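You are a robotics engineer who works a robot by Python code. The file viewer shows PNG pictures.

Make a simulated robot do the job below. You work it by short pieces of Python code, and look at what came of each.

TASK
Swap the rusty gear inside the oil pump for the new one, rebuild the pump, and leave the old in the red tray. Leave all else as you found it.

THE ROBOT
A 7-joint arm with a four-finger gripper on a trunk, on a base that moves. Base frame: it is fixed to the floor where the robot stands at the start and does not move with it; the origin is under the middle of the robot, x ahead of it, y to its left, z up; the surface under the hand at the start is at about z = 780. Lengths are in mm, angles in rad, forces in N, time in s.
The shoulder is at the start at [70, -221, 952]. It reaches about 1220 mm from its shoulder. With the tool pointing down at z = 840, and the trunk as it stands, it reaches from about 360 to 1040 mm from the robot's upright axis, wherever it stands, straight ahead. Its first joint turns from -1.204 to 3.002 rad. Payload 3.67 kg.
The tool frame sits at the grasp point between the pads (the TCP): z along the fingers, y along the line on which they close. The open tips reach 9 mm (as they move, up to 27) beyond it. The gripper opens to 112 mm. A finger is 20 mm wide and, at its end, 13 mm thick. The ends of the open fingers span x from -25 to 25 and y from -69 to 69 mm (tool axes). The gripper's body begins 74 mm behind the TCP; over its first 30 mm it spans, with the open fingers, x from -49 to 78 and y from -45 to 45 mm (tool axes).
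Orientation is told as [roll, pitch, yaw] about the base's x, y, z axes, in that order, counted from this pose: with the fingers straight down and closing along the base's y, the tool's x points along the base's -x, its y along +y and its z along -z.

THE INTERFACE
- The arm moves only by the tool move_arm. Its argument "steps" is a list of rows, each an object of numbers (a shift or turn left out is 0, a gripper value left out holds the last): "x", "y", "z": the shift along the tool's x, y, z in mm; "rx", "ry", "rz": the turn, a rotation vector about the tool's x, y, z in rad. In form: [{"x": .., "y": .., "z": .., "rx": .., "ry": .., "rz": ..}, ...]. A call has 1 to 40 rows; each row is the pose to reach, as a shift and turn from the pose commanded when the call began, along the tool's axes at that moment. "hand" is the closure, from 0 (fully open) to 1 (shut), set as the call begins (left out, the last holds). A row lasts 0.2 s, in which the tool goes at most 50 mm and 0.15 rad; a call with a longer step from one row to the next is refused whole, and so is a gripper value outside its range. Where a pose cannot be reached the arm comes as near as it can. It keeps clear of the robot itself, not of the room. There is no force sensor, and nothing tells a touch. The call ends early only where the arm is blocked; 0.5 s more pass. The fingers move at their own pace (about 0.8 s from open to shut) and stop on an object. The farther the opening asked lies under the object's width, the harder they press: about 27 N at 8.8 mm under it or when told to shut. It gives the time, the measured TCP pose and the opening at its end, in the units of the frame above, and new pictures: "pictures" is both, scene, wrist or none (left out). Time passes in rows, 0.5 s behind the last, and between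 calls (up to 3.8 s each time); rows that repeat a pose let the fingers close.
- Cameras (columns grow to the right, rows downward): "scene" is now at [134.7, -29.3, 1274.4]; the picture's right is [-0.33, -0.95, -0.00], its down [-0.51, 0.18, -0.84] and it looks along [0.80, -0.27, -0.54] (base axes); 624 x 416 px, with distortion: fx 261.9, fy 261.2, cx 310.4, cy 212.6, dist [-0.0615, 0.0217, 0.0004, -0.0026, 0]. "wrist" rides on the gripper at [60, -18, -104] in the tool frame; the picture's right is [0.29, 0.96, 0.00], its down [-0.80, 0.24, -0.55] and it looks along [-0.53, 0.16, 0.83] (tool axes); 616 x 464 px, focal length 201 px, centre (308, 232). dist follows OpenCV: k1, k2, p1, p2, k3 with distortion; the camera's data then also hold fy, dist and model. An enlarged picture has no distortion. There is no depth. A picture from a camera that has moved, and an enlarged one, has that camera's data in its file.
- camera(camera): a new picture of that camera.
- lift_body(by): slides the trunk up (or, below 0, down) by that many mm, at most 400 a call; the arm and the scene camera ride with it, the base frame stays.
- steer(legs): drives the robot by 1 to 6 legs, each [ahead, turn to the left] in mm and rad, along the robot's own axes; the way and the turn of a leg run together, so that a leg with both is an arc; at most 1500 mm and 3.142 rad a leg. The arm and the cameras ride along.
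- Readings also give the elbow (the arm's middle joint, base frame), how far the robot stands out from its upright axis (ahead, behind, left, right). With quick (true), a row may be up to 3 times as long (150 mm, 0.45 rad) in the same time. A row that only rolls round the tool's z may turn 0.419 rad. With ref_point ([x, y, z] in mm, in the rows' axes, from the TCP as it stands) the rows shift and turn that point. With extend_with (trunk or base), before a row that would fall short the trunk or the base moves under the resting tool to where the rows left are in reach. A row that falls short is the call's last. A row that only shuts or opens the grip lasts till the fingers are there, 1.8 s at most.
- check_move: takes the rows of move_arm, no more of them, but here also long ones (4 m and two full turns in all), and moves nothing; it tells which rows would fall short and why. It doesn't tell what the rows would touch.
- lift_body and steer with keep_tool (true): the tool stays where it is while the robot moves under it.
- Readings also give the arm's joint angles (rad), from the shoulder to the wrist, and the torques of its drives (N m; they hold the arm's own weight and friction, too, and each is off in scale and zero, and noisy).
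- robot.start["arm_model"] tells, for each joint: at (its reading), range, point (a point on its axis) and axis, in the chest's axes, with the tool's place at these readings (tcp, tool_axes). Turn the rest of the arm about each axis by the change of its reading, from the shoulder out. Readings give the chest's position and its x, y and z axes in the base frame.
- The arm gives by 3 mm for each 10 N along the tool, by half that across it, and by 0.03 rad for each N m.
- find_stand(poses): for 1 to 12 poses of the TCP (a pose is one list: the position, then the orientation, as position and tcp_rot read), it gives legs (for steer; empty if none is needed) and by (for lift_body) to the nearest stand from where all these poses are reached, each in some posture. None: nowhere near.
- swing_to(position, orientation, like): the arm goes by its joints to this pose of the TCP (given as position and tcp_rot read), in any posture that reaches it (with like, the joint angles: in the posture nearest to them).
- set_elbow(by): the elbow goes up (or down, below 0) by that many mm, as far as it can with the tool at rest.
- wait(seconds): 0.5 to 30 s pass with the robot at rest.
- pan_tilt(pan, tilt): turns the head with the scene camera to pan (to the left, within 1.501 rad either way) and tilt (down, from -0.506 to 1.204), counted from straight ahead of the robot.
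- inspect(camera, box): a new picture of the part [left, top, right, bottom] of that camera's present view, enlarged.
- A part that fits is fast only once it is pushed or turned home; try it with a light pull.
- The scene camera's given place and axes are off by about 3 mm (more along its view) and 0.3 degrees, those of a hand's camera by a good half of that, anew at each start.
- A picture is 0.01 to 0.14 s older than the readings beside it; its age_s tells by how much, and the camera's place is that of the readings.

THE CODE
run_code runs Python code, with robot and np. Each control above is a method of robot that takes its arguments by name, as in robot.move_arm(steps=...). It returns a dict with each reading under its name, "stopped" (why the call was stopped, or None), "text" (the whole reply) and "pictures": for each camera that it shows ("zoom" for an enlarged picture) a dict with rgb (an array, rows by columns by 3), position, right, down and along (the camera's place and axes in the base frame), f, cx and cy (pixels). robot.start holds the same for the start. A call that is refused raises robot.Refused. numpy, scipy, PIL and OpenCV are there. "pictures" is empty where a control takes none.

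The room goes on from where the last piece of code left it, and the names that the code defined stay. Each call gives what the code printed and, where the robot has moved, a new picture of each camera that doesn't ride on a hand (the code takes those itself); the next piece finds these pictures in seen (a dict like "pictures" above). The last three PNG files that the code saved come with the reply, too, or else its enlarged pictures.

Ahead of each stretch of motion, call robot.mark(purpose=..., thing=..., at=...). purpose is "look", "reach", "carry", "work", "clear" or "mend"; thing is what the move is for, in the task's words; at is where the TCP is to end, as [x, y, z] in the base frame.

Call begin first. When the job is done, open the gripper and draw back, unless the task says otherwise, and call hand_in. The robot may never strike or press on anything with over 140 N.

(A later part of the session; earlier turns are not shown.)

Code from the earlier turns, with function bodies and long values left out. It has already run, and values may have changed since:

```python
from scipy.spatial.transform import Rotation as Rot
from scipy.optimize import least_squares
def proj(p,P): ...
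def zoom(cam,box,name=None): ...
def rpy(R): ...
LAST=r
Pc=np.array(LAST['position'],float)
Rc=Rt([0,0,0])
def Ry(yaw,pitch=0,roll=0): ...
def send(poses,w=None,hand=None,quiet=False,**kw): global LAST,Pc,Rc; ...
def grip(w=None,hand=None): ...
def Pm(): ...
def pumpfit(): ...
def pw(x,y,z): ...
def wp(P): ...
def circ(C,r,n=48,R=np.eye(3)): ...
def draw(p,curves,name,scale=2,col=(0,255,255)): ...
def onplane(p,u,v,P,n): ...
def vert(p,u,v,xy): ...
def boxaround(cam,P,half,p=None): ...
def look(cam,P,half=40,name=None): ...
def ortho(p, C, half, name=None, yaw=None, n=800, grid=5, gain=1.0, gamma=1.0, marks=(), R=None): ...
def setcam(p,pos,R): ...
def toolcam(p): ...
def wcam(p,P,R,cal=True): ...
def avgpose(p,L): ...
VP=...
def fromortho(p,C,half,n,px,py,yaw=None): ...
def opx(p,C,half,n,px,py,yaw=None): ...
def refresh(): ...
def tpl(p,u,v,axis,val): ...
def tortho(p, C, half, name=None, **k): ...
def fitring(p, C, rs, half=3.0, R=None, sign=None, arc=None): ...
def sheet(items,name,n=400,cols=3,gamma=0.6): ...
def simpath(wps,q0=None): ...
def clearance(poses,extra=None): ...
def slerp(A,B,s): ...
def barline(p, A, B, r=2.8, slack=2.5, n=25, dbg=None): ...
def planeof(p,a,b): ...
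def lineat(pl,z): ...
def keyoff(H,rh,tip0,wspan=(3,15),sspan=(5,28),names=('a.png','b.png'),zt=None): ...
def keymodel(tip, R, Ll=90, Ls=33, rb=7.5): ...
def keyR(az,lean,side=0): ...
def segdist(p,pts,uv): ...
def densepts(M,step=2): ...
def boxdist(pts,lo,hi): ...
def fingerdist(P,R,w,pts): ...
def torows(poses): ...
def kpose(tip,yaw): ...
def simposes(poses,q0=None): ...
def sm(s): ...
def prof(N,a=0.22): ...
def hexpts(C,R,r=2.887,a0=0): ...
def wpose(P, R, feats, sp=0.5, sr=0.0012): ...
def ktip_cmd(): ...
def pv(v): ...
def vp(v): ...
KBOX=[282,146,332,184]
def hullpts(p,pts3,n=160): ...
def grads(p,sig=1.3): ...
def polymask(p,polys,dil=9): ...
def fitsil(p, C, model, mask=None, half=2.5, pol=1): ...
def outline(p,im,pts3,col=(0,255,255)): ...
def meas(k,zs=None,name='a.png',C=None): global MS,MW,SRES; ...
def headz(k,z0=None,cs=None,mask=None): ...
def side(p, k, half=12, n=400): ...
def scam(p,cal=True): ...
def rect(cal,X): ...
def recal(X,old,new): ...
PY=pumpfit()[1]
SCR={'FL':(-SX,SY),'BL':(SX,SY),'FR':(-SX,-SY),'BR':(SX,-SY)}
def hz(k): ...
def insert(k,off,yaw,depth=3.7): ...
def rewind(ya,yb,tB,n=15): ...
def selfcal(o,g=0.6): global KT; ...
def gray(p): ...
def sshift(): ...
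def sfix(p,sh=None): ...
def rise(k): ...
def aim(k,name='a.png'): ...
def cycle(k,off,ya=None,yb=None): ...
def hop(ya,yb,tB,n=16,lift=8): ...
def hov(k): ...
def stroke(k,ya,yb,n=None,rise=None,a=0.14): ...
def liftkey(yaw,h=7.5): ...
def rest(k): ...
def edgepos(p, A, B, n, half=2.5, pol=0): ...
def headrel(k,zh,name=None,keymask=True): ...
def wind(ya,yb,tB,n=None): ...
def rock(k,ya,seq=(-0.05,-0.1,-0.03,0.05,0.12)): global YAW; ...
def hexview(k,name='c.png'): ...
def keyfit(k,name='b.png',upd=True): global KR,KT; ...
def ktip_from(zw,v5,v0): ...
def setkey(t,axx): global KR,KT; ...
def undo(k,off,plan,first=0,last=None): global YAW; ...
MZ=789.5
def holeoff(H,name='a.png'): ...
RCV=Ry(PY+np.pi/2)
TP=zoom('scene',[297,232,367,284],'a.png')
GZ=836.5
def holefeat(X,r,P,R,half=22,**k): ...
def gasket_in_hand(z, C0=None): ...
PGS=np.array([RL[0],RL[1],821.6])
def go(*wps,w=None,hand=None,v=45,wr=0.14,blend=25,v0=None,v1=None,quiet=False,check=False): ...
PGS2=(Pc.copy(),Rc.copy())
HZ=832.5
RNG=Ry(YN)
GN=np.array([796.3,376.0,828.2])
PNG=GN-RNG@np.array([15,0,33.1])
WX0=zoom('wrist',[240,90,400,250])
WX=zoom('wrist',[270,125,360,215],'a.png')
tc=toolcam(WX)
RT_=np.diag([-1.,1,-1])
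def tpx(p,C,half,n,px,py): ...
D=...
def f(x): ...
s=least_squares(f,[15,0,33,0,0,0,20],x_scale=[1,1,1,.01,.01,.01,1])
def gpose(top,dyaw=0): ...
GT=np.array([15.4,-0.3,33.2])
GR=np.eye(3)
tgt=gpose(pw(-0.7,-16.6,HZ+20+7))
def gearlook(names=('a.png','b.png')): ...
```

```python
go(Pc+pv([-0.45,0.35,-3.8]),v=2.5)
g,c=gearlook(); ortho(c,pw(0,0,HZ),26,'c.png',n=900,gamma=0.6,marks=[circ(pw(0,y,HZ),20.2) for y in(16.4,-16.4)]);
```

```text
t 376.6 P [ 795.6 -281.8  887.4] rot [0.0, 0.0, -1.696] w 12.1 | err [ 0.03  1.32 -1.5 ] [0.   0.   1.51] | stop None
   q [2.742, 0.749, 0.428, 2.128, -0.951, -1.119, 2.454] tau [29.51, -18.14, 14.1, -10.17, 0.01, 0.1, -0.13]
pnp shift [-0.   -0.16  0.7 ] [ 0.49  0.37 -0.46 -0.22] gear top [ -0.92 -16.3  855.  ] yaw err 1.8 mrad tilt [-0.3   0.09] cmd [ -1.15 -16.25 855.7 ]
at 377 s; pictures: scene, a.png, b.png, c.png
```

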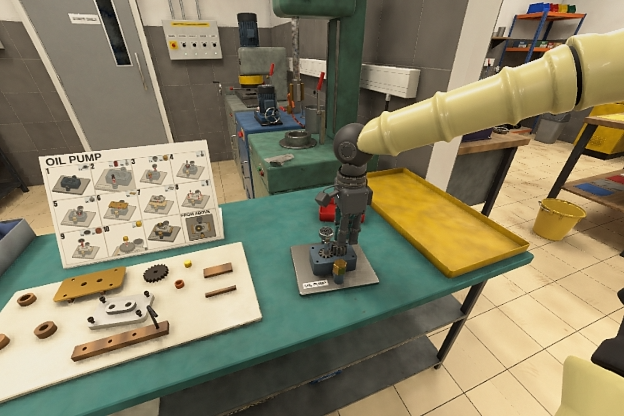

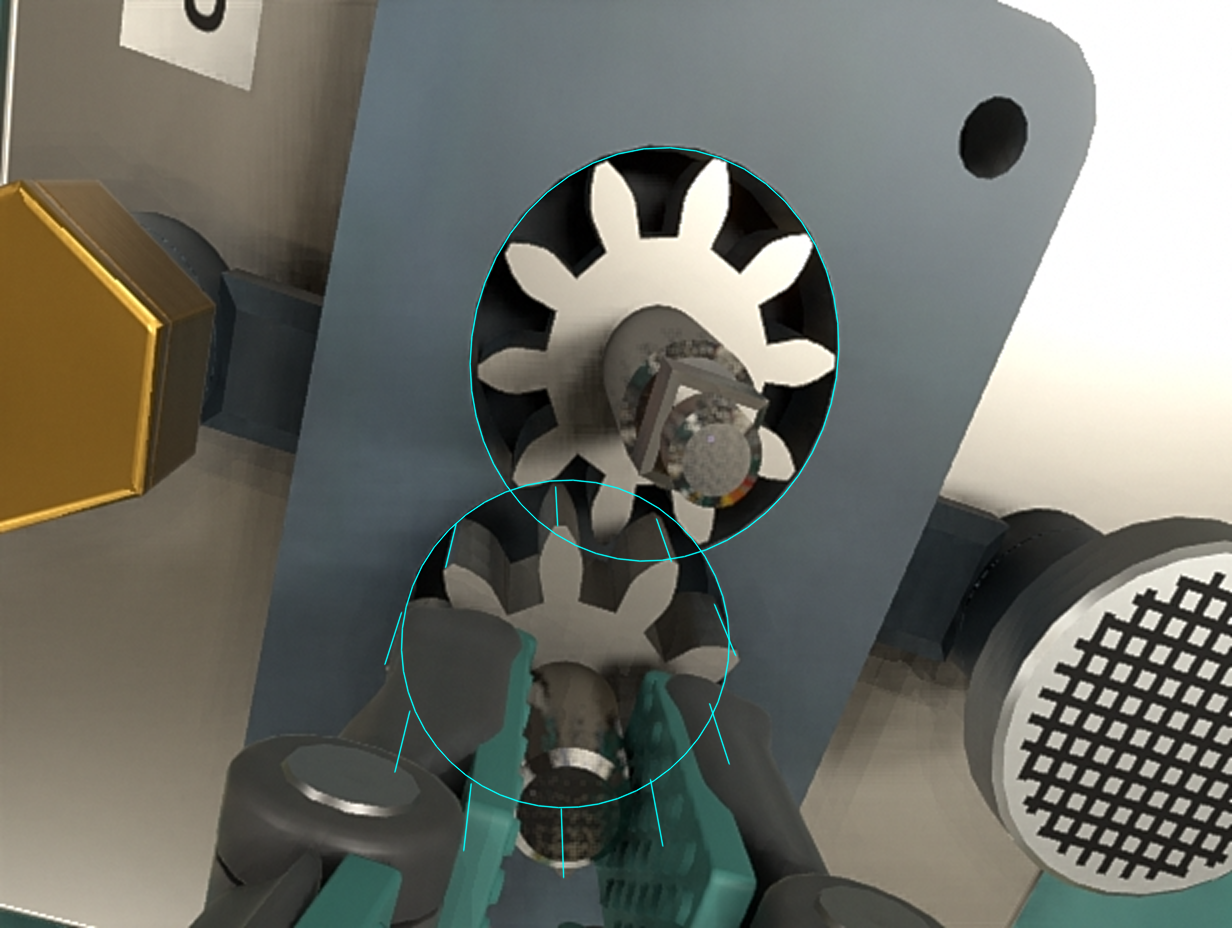

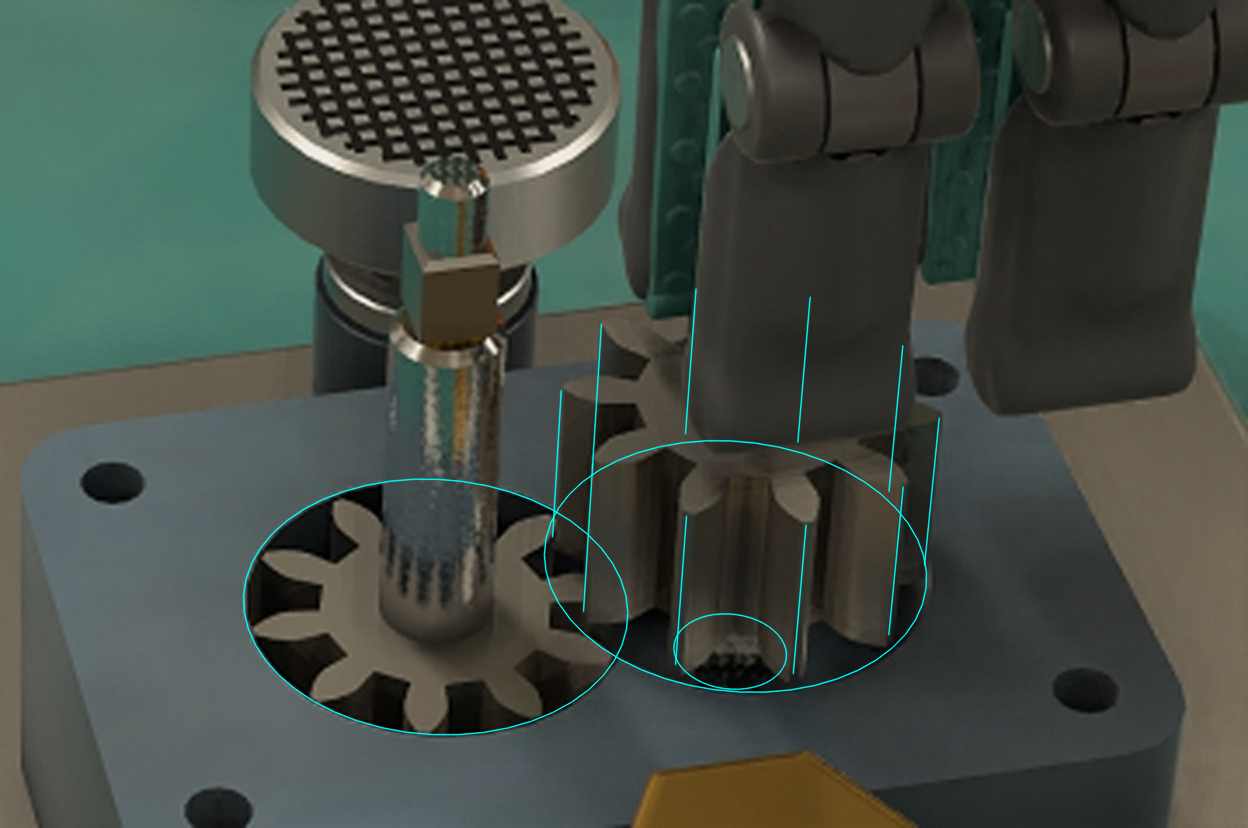

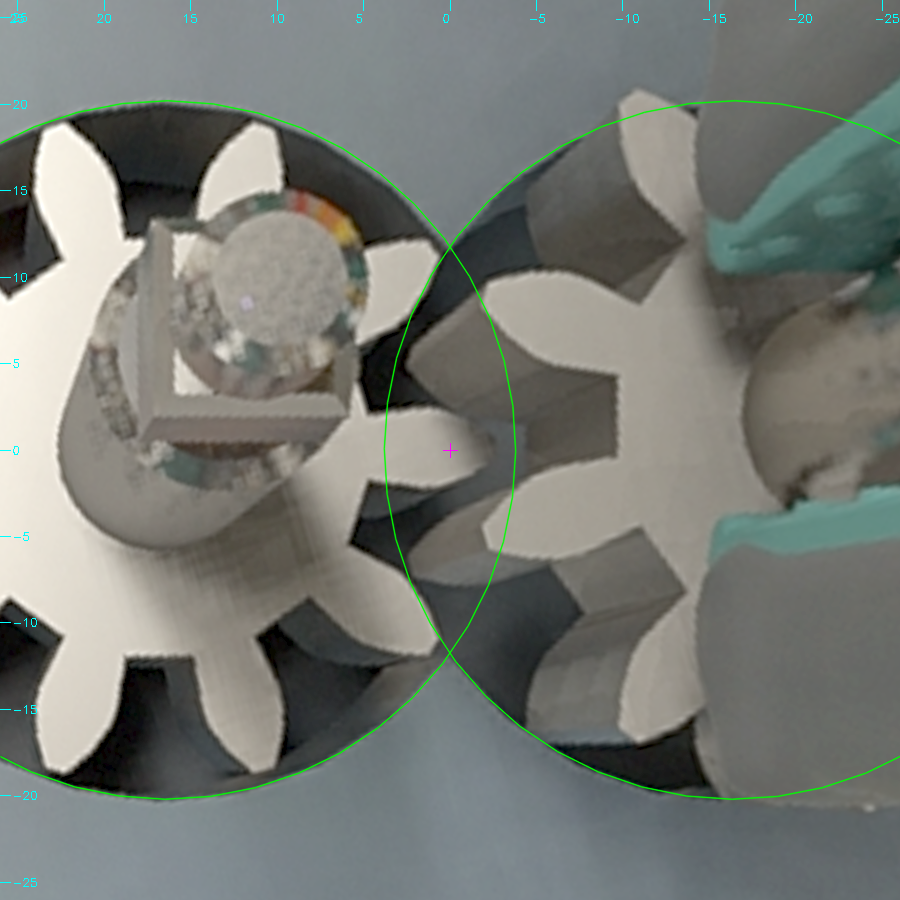

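```python
t0=Pc+pv([0.55,-0.1,0]); send([(t0+[0,0,dz],Rc) for dz in (-0.2,-1,-2,-3.2,-4.5)])
g,c=gearlook()
```

```text
t 378.0 P [ 797.4 -282.9  884.1] rot [0.0, 0.002, -1.696] w 12.1 | err [ 1.29  0.39 -0.3 ] [ 1.98 -0.25  1.51] | stop None
   q [2.731, 0.752, 0.433, 2.126, -0.958, -1.117, 2.457] tau [29.56, -18.6, 14.47, -10.55, 0.0, 0.27, -0.01]
pnp shift [-0.21 -0.18  0.69] [ 0.44  0.39 -0.47 -0.24] gear top [  0.2  -16.12 850.88] yaw err 1.4 mrad tilt [0.14 2.77] cmd [ -0.6  -16.35 851.2 ]
at 378 s; pictures: scene, a.png, b.png
```

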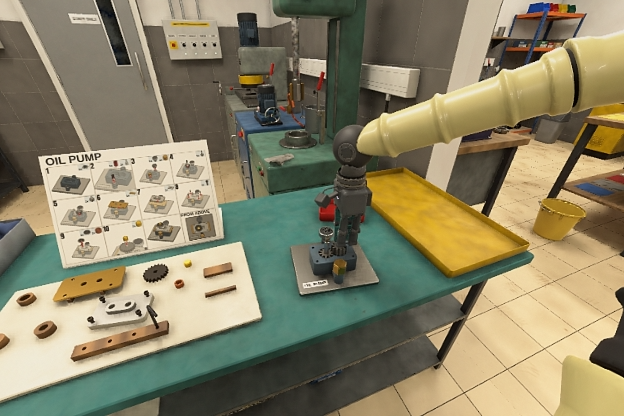

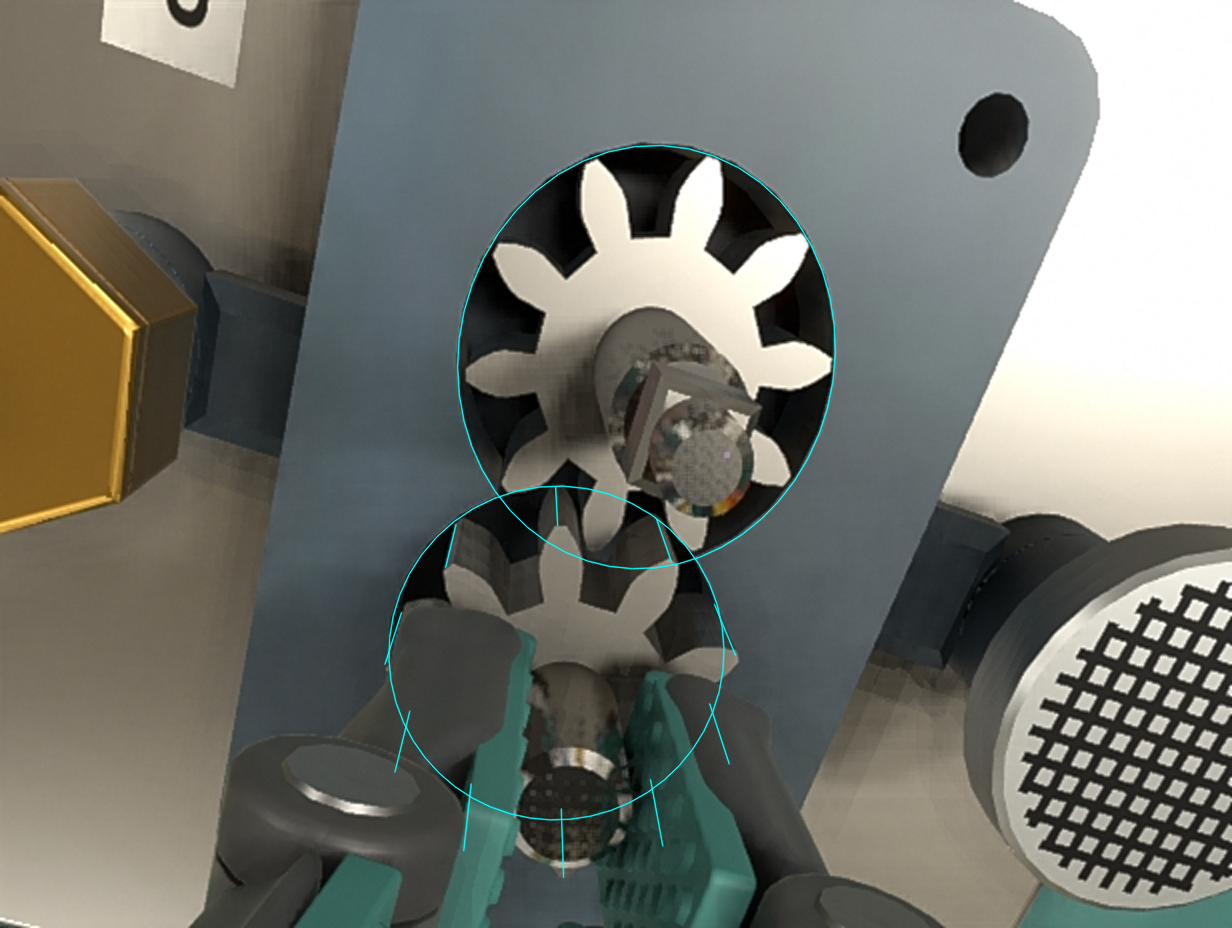

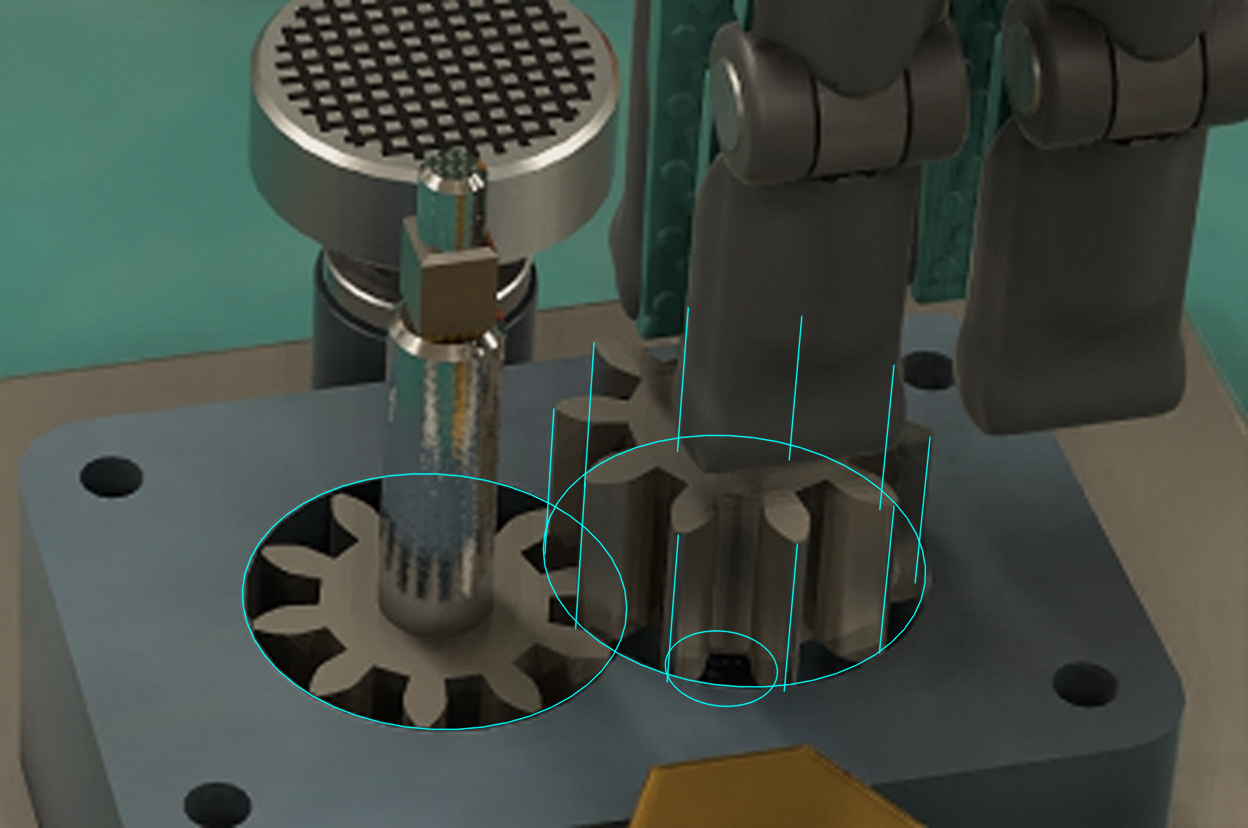

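```python
go(Pc+pv([-0.05,-0.15,-9]),v=3)
if Pm()[2]-Pc[2]<1.0:
    go(Pc+[0,0,-11.3],v=3.5)
g,c=gearlook()
```

```text
t 379.5 P [ 796.9 -283.3  874.7] rot [-0.001, -0.001, -1.695] w 12.1 | err [ 0.86  0.13 -0.7 ] [-0.87  1.12  2.51] | stop None
   q [2.723, 0.749, 0.424, 2.131, -0.967, -1.101, 2.461] tau [29.62, -18.13, 14.22, -10.43, -0.06, 0.34, 0.01]
t 380.7 P [ 797.  -283.3  865. ] rot [0.002, 0.001, -1.696] w 12.1 | err [0.96 0.13 0.9 ] [ 0.74 -2.11  1.51] | stop None
   q [2.714, 0.744, 0.414, 2.14, -0.979, -1.079, 2.468] tau [28.02, -18.25, 13.38, -9.22, 0.04, 0.27, 0.05]
pnp shift [ 0.13 -0.12  0.71] [ 0.37  0.28 -0.32 -0.16] gear top [ -0.19 -16.69 832.16] yaw err 1.1 mrad tilt [1.21 2.29] cmd [ -0.65 -16.5  830.9 ]
at 381 s; pictures: scene, a.png, b.png
```

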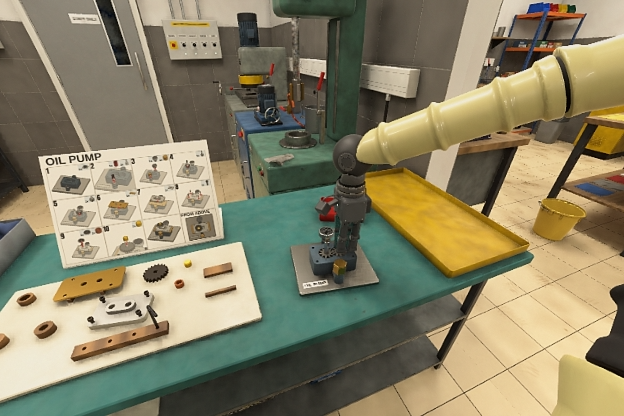

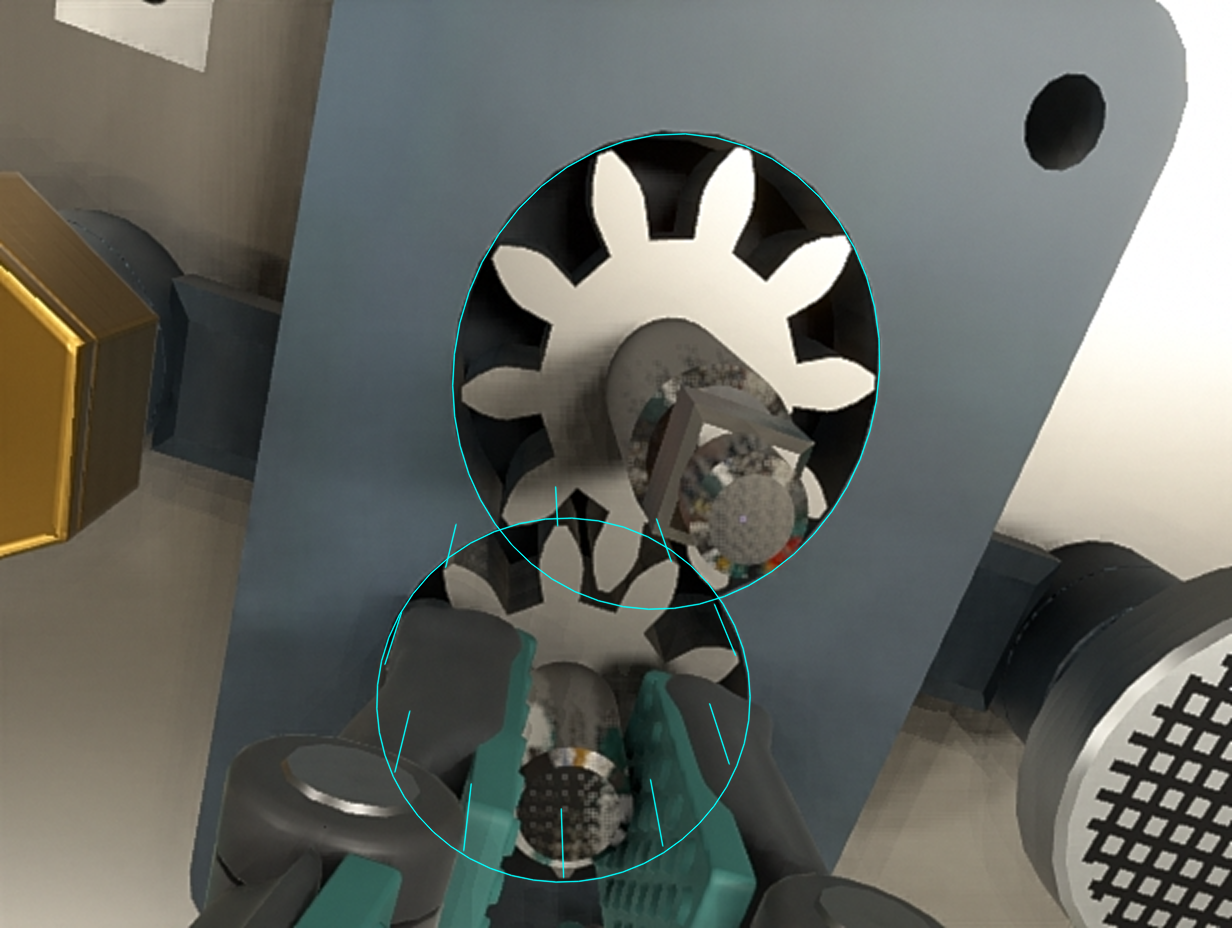

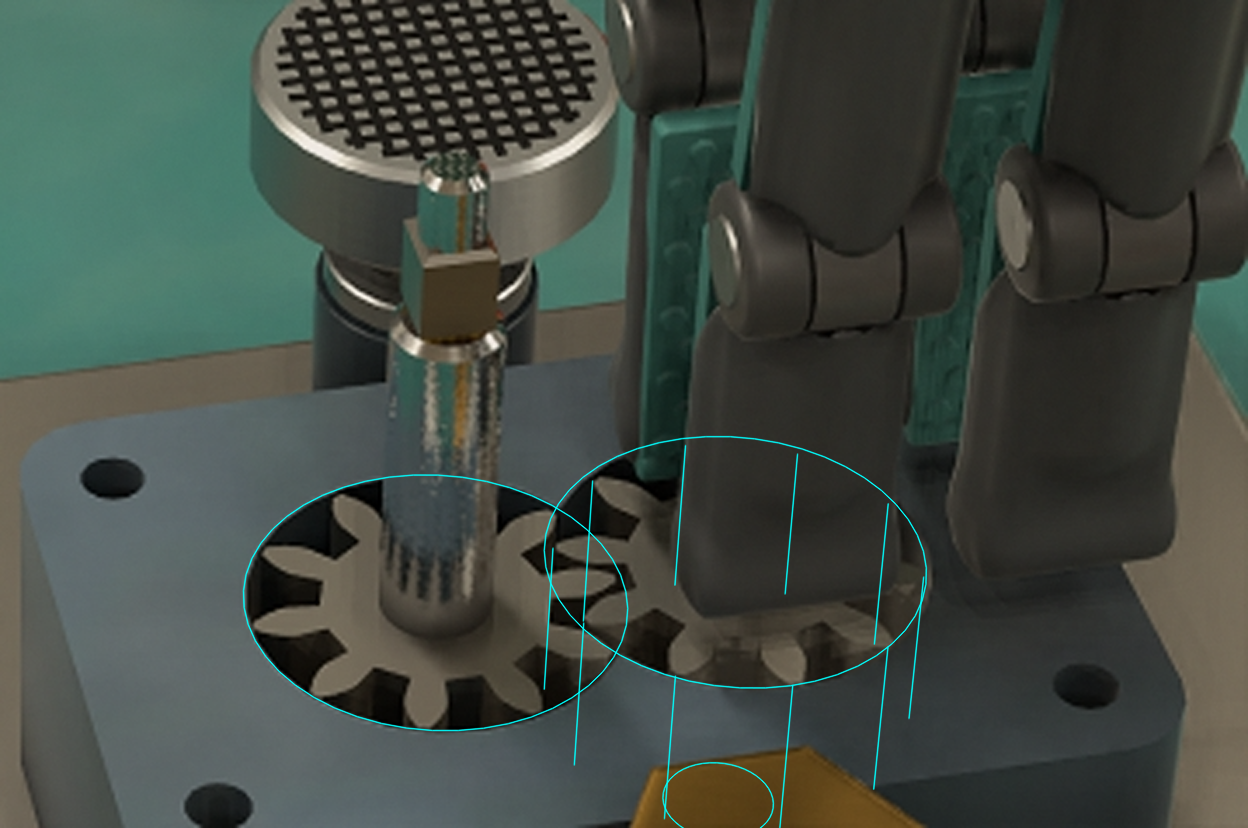

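```python
robot.mark(purpose='work',thing='new gear',at=list(Pc))
send([(Pc+[0,0,-1.2],Rc),(Pc+[0,0,-2.4],Rc)]); send([(Pc+[0,0,2.6],Rc)],quiet=True)
robot.mark(purpose='clear',thing='new gear',at=list(Pc+[0,0,60]))
grip(w=30)
go(Pc+[0,0,40],v=30,v1=30,quiet=True)
PGH=PGS2[0]+[0,0,22]
robot.mark(purpose='reach',thing='gasket',at=list(PGS2[0]))
go(Pc+[0,0,45],(np.array([850,60,965.]),Ry(0.05)),(PGH+[0,0,45],PGS2[1]),PGH,w=84,wr=0.22,v0=30,blend=[20,40,22],v1=5)
WY=zoom('wrist',[200,40,420,260],'a.png'); VP['w27']=avgpose(WY,LAST); TY=look('scene',PGS+[0,-35,-10],60,'b.png')
```

```text
t 381.3 P [ 797.  -283.1  864.9] rot [0.001, 0.003, -1.696] w 12.1 | err [0.96 0.33 3.2 ] [ 2.85 -1.37  1.51] | stop None
   q [2.707, 0.75, 0.421, 2.14, -0.984, -1.082, 2.471] tau [24.25, -18.16, 12.25, -8.16, 0.07, 0.64, -0.06]
t 382.3 P [ 797.8 -282.1  862.7] rot [-0.001, 0.003, -1.696] w 30.3 | err [ 1.76  1.33 -1.6 ] [3.1  0.62 1.51] | stop None
   q [2.707, 0.75, 0.421, 2.14, -0.984, -1.079, 2.471] tau [29.41, -18.7, 13.88, -9.47, -0.06, 0.07, 0.01]
t 387.6 P [904.2 367.1 843.7] rot [0.0, 0.0, 1.62] w 84.5 | err [-0.15  1.91 -1.4 ] [0.   0.   1.14] | stop None
   q [1.929, -0.197, 1.323, 1.183, -1.121, -1.426, -0.316] tau [48.45, 7.92, 15.95, -8.02, -0.11, 0.21, 0.07]
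at 388 s; pictures: scene, a.png, b.png
```

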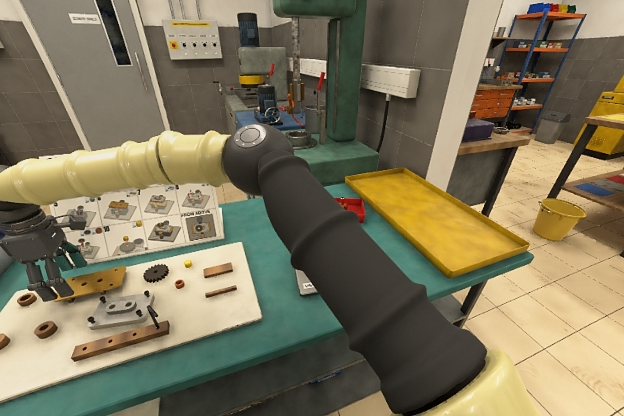

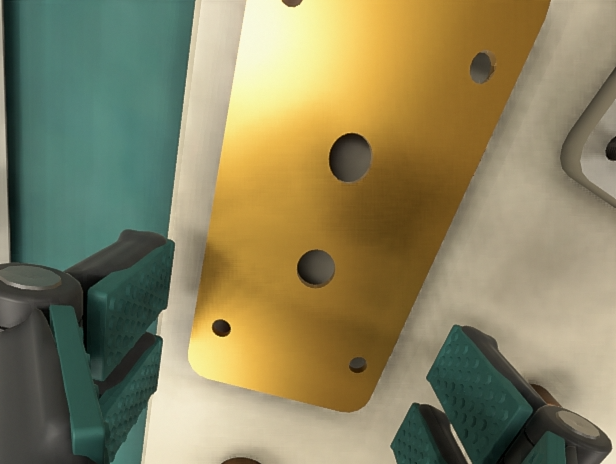

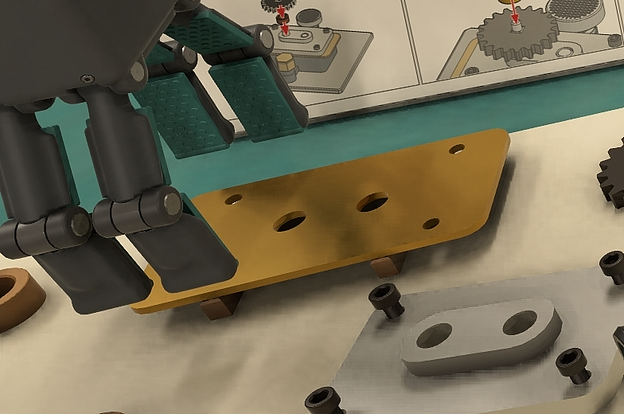

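```python
GH=[((26,46),3.3),((-26,46),3.3),((26,-46),3.3),((-26,-46),3.3),((0,16.4),6.3),((0,-16.4),6.3)]
RPT=np.array([[0,-1,0],[-1,0,0],[0,0,-1.]])   # part axes (pump-like) in the tool frame at yaw PY+90
def platefit(C0,holes=GH,name='c.png',tilt=0.02,half=3):
    fe=[]; items=[]; full=robot.camera(camera='wrist')['pictures']['wrist']; tf=toolcam(full)
    for (x,y),r in holes:
        X=np.array(C0)+RPT@np.array([x,y,0]); u,v=proj(tf,X)[0]; h=20 if r<5 else 28
        box=[int(max(0,u-h)),int(max(0,v-h*0.753)),int(u+h),int(v+h*0.753)]; z=zoom('wrist',box); tc=toolcam(z)
        Y=fitring(tc,X,[r],R=np.eye(3),half=half); fe.append((tc,proj(tc,Y)[0],np.array([x,y,0.]))); items.append((tc,X,r+4,[circ(Y,r)],dict(R=RT_)))
    def f(x):
        Rg=Rot.from_rotvec(x[3:]).as_matrix()@RPT
        return np.r_[np.concatenate([(proj(tc,x[:3]+Rg@X)[0]-uv)/(tc['f']/2000) for tc,uv,X in fe]),x[3:5]/tilt]
    s=least_squares(f,np.r_[C0,0,0,0],x_scale=[1,1,1,.01,.01,.01],loss='soft_l1'); print('centre',s.x[:3],'rot',s.x[3:]*1000,'res',s.fun)
    sheet(items,name,n=260,cols=len(items) if len(items)<4 else 3,gamma=0.9); return s.x
x=platefit([40.5,0,37])
```

```text
centre [40.26 -0.87 38.31] rot [ 1.02 -2.29  2.91] res [ 0.52  0.1  -0.41  0.62  0.08 -0.44 -0.15 -0.    0.77 -1.69 -0.65  1.15  0.05 -0.11]
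at 388 s; pictures: c.png
```

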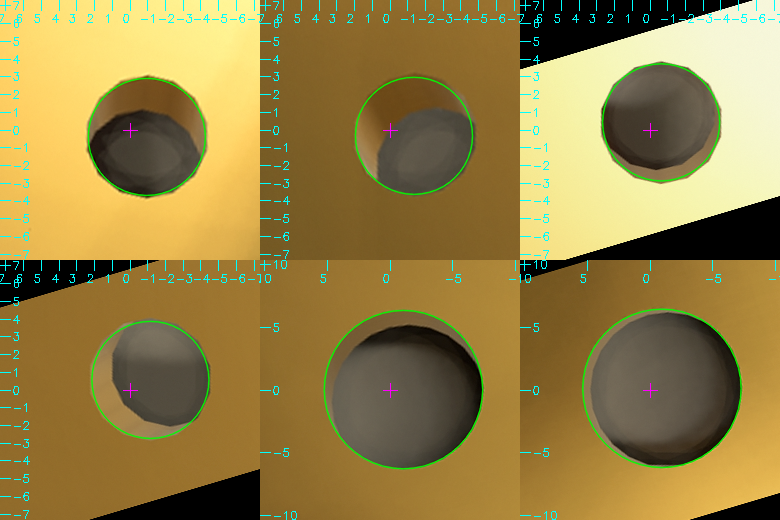

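```python
go(Pc+Rc@np.array([0.6,-0.8,21.0]),v=9,v1=2)
x=platefit([39.6,0,17.5])
if 16.0<x[2]<18.3:
    grip(hand=1)
    robot.mark(purpose='carry',thing='gasket',at=list(pw(0,39.6,853.5)))
    go(Pc+[0,0,25],v=12,v0=3,v1=10); x=platefit([39.6,0,17.5]); zoom('wrist',[200,40,420,260],'a.png')
```

```text
t 388.9 P [905.  364.6 822.3] rot [0.0, 0.0, 1.62] w 84.5 | err [-0.18 -0.03 -1.8 ] [0.   0.   1.14] | stop None
   q [1.913, -0.195, 1.299, 1.196, -1.127, -1.396, -0.312] tau [48.18, 8.16, 16.78, -7.83, -0.08, 0.11, 0.02]
centre [38.07  0.03 16.96] rot [ 4.26 -0.58  1.13] res [-0.34  1.2  -1.24 -0.2   0.9   0.66  0.41 -8.02  0.33 -2.24 -0.95  1.19  0.21 -0.03]
t 389.9 P [905.1 364.9 823. ] rot [0.0, 0.0, 1.618] w 71.9 | err [-0.08  0.27 -1.1 ] [ 0.    0.   -0.86] | stop None
   q [1.915, -0.197, 1.299, 1.196, -1.127, -1.396, -0.312] tau [47.61, 9.31, 17.42, -8.2, 0.14, 0.23, 0.04]
t 391.0 P [905.4 364.5 847.7] rot [0.001, -0.004, 1.62] w 71.9 | err [ 0.22 -0.13 -1.4 ] [3.95 1.19 1.14] | stop None
   q [1.936, -0.195, 1.321, 1.182, -1.112, -1.424, -0.323] tau [50.31, 9.89, 17.53, -8.58, -0.23, 0.07, 0.02]
centre [38.11  0.19 17.35] rot [12.5   0.12  4.52] res [-0.4   0.29 -2.25  0.07  0.27  0.43  0.06 -2.75  0.78 -0.99  0.06  1.99  0.63  0.01]
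at 391 s; pictures: scene, c.png, a.png
```

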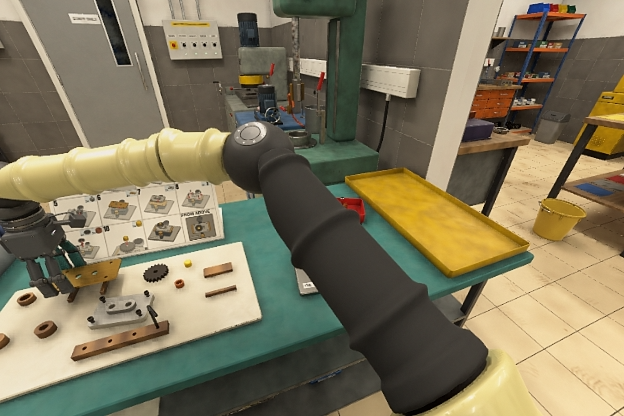

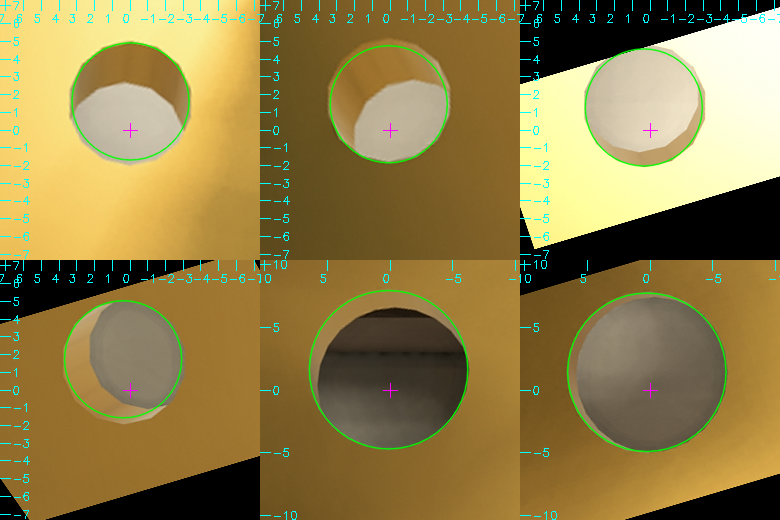

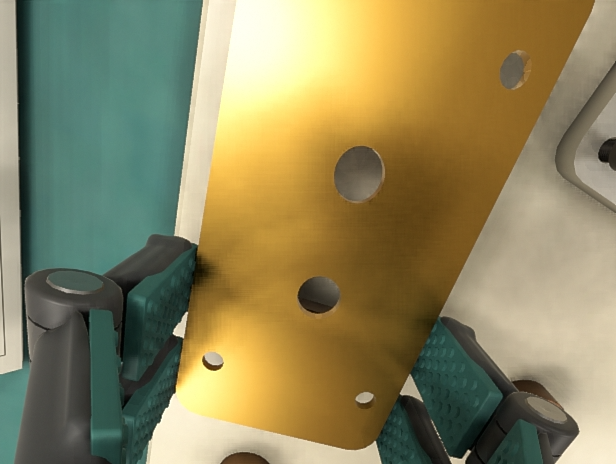

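```python
GKT=np.array([38.1,0.15,17.3]); RGK=Ry(PY+np.pi/2+0.003)
def kpos(top): return np.array(top)-RGK@GKT
tg=kpos(pw(-0.6,-0.2,897.5))
go(Pc+[-5,-10,55],(np.array([815,-90,945.]),RGK),(tg+[0,0,22],RGK),tg,blend=[30,40,14],v=36,v0=10,v1=3)
WZ=zoom('wrist',[285,135,365,205],'a.png'); TZ=zoom('scene',[290,205,375,275],'b.png'); P,R=avgpose(WZ,LAST); print(wp(P+R@GKT))
tortho(WZ,[GKT[0]-16.4,0.1,17.3+8],9,'c.png',n=600,grid=1,gamma=0.7);
```

```text
t 395.5 P [ 805.9 -213.7  913.2] rot [0.0, 0.001, 1.447] w 71.9 | err [ 1.25  0.46 -1.6 ] [-0.99  0.12 -0.08] | stop None
   q [2.189, 0.941, 1.222, 2.094, -1.185, -1.541, -0.365] tau [36.3, -10.84, 18.99, -6.76, -0.17, -0.15, -0.03]
[  1.2    0.14 895.56]
at 396 s; pictures: scene, a.png, b.png, c.png
```

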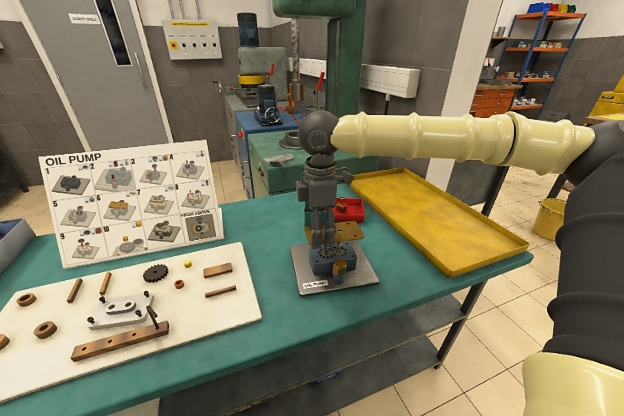

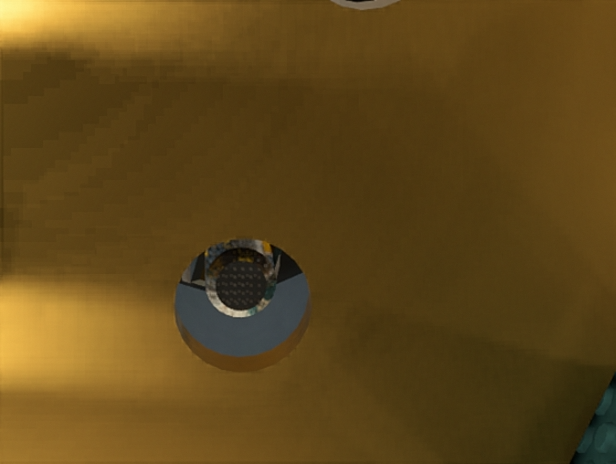

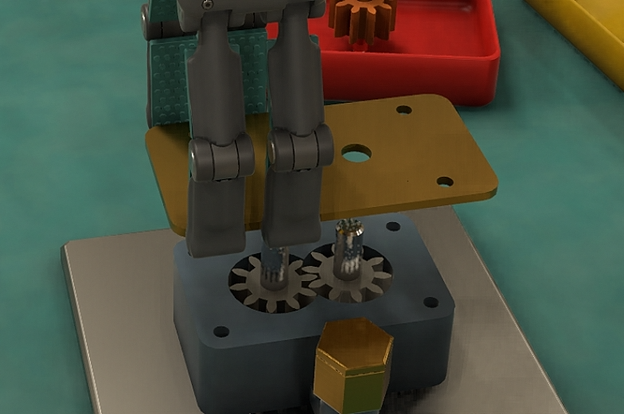

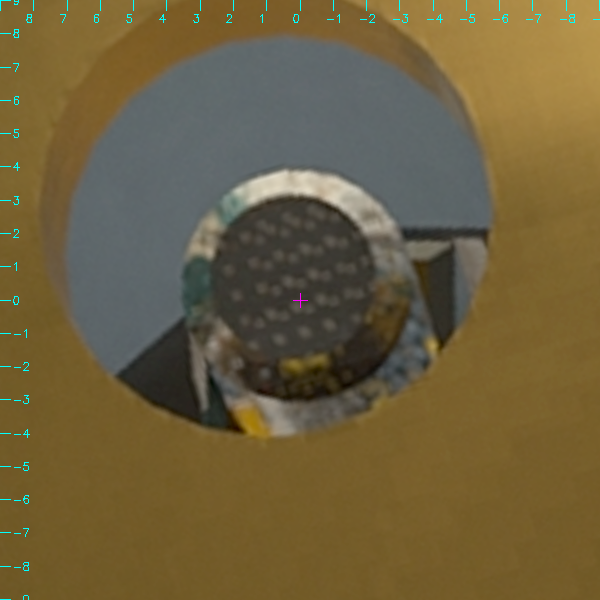

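```python
def gkcheck(names=('a.png','c.png')):
    zw=zoom('wrist',[280,85,385,200],names[0]); P,R=avgpose(zw,LAST); print('gasket top',wp(P+R@GKT))
    z1=zoom('wrist',[300,100,360,145]); z2=zoom('wrist',[288,150,348,200])
    sheet([(toolcam(z2),[GKT[0]-16.4,GKT[1],GKT[2]],10,[circ([GKT[0]-16.4,GKT[1],GKT[2]],6.3)],dict(R=RT_)),(toolcam(z1),[GKT[0]+16.4,GKT[1]+0.05,GKT[2]+6],10,[circ([GKT[0]+16.4,GKT[1]+0.05,GKT[2]+6],r) for r in(4.8,6)],dict(R=RT_))],names[1],n=500,cols=2,gamma=0.7)
go(Pc+Rc@np.array([-0.25,0,13.5]),v=3.5)
if Pm()[2]-Pc[2]<0.2: go(Pc+[0,0,-18],v=3.5)
gkcheck(); zoom('scene',[290,205,375,275],'b.png');
```

```text
t 397.2 P [ 805.5 -214.1  900.7] rot [0.0, 0.001, 1.447] w 71.9 | err [ 0.82 -0.19 -0.6 ] [-0.99  0.12 -0.08] | stop None
   q [2.166, 0.946, 1.227, 2.103, -1.206, -1.532, -0.358] tau [35.67, -11.19, 18.6, -7.28, -0.19, 0.12, 0.05]
t 399.2 P [ 805.7 -213.6  882.8] rot [0.0, 0.001, 1.447] w 71.9 | err [ 1.02  0.31 -0.5 ] [-0.99  0.12 -0.08] | stop None
   q [2.152, 0.948, 1.206, 2.115, -1.229, -1.506, -0.353] tau [36.18, -11.53, 19.7, -6.82, -0.06, -0.11, -0.06]
gasket top [  1.15   0.22 865.75]
at 399 s; pictures: scene, a.png, c.png, b.png
```

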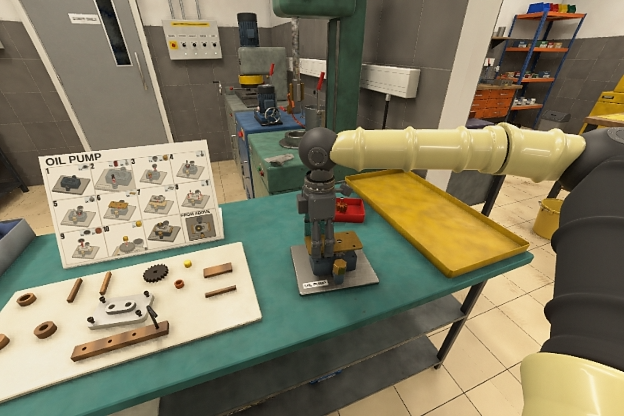

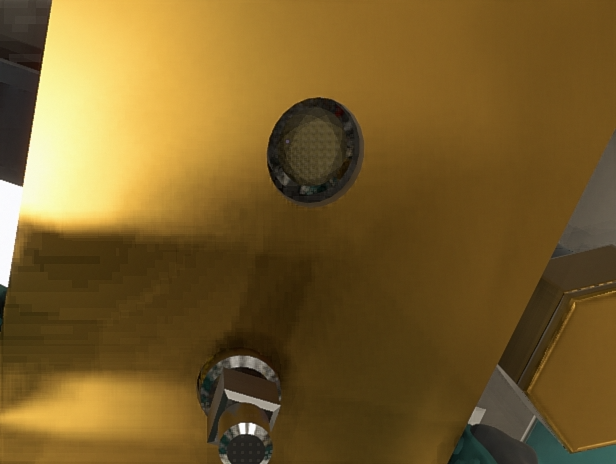

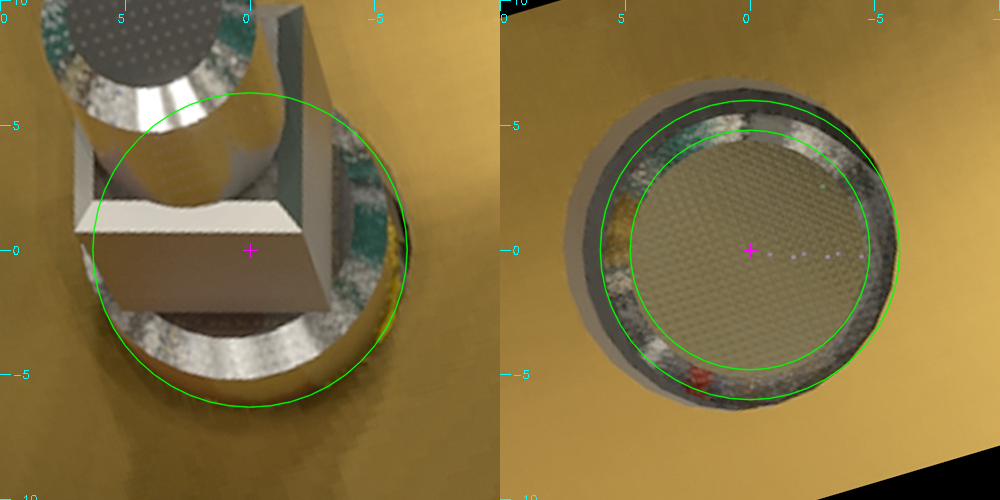

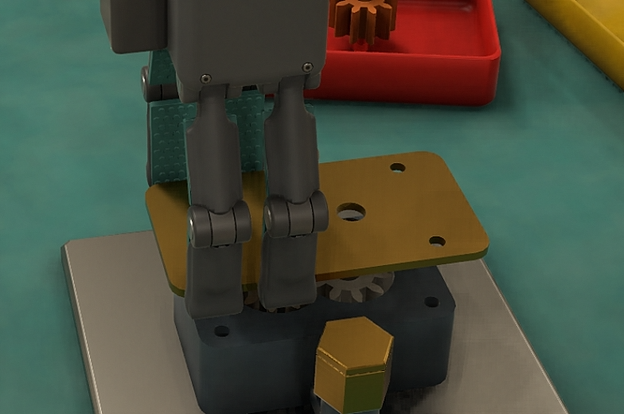

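```python
go(Pc+[0,0,-9.5],v=3)
if Pm()[2]-Pc[2]<0.3: go(Pc+[0,0,-20.5],v=5,v1=1.5)
gkcheck(); zoom('scene',[290,215,370,275],'b.png');
```

```text
t 400.5 P [ 805.4 -214.4  872.1] rot [0.0, 0.001, 1.446] w 71.9 | err [ 0.72 -0.49 -1.7 ] [-0.99  0.12 -1.08] | stop None
   q [2.145, 0.949, 1.196, 2.122, -1.241, -1.494, -0.351] tau [36.29, -11.0, 18.27, -6.47, -0.27, -0.19, 0.01]
t 402.1 P [ 805.  -212.9  853.8] rot [0.002, 0.002, 1.446] w 71.9 | err [0.32 1.01 0.5 ] [-1.74  2.23 -1.09] | stop None
   q [2.11, 0.953, 1.194, 2.133, -1.274, -1.477, -0.34] tau [35.27, -10.68, 17.48, -5.1, -0.41, 0.56, 0.01]
gasket top [ -0.11   0.34 836.41]
at 402 s; pictures: scene, a.png, c.png, b.png
```

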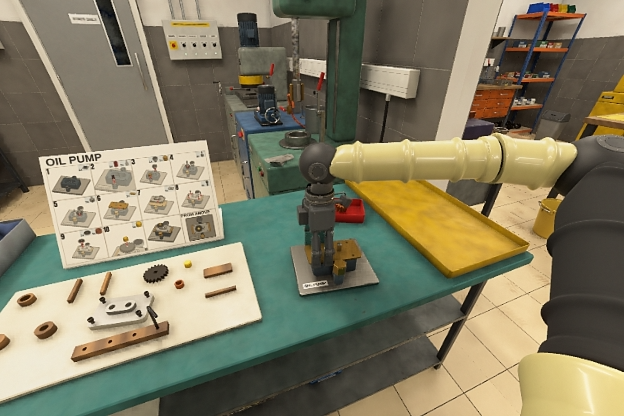

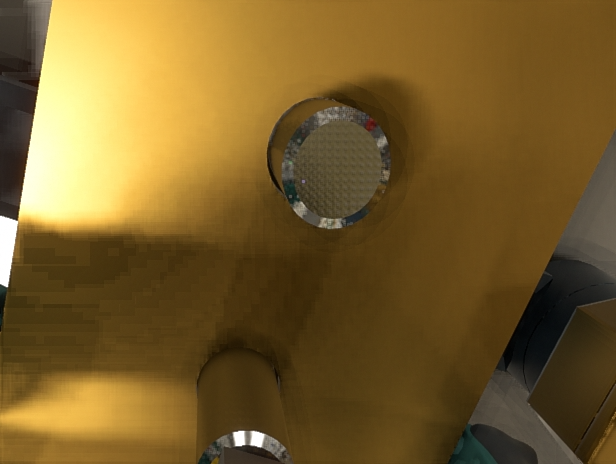

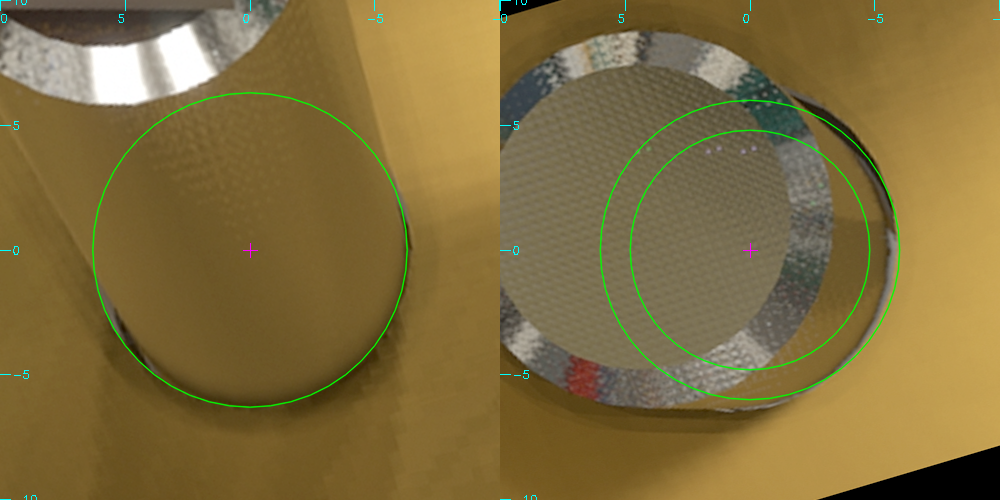

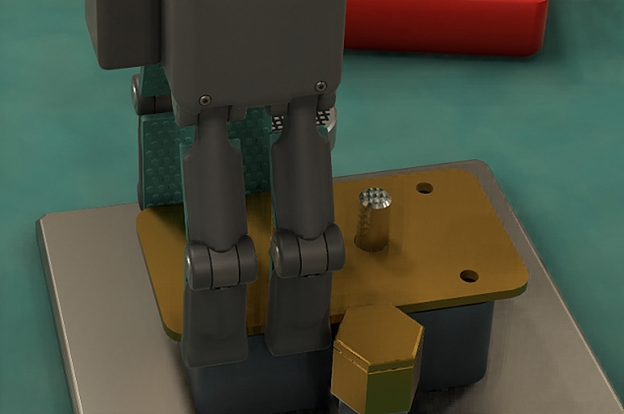

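```python
def sholes(z0,r,pic=None,keys=('FL','BL','FR','BR')):
    out={}
    for k in keys:
        c=pic or sfix(look('scene',pw(*SCR[k],z0),20)); X,q=fitsil(c,pw(*SCR[k],z0),circ([0,0,0],r),half=1.5); out[k]=np.round(wp(X)[:2],2)
    return out
print('now',sholes(GZ,3.45,keys=('FR','BR'))); print('before',sholes(GZ,3.45,scam(TP)))
P,R=avgpose(zoom('wrist',KBOX),LAST); items=[]
for k in ('FL','BL','FR','BR'):
    z=look('wrist',pw(*SCR[k],GZ),18); items.append((wcam(z,P,R),pw(*SCR[k],GZ),6,[]))
sheet(items,'a.png',cols=4,n=320,gamma=0.45)
```

```text
now {'FR': array([-25.22, -46.61]), 'BR': array([ 26.67, -46.54])}
before {'FL': array([-25.82,  46.16]), 'BL': array([26.23, 46.13]), 'FR': array([-25.86, -45.82]), 'BR': array([ 26.13, -45.9 ])}
at 402 s; pictures: a.png
```

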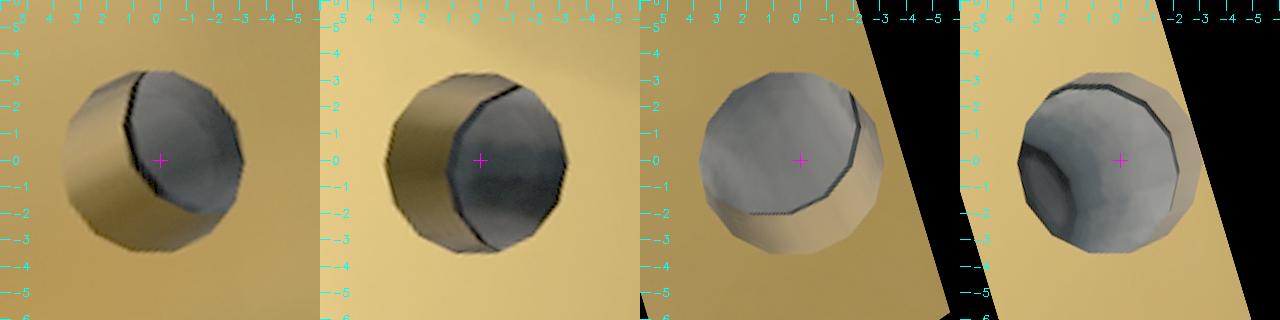

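```python
robot.mark(purpose='clear',thing='gasket',at=list(Pc+[0,0,70]))
send([(Pc+[0,0,0.8],Rc)],w=80,quiet=True)
if LAST['gripper_width']<77: send([(Pc,Rc)],quiet=True)
print(LAST['gripper_width'])
go(Pc+[0,0,50],v=30,v0=5,v1=30,quiet=True)
robot.mark(purpose='reach',thing='pump cover',at=[802,239,830])
go(Pc+[0,5,40],([802,225,935],RCV),[802,238.5,856],w=42,v0=30,blend=[20,35],v1=5)
WA2=zoom('wrist',[220,70,400,260],'a.png'); TA2=zoom('scene',[297,232,367,284],'b.png')
x=platefit([0,0,44],holes=[((0,16.4),6.3),((0,-16.4),6.3)],tilt=0.003)
P,R=avgpose(WA2,LAST); print(P, P[2]-(MZ+22))
```

```text
79.9
t 407.3 P [801.5 239.1 854.1] rot [0.0, 0.001, 1.446] w 42.0 | err [-0.5  0.6 -1.9] [-0.99  0.13  1.92] | stop None
   q [2.053, 0.075, 1.307, 1.705, -1.108, -1.311, 0.054] tau [43.47, 6.7, 17.35, -8.34, -0.04, 0.19, 0.01]
centre [-0.44 -0.43 41.53] rot [ 0.  -0.   1.8] res [-0. -0.  0. -0.  0. -0.]
[801.69 239.16 854.39] 42.889857186610584
at 407 s; pictures: scene, a.png, b.png, c.png
```

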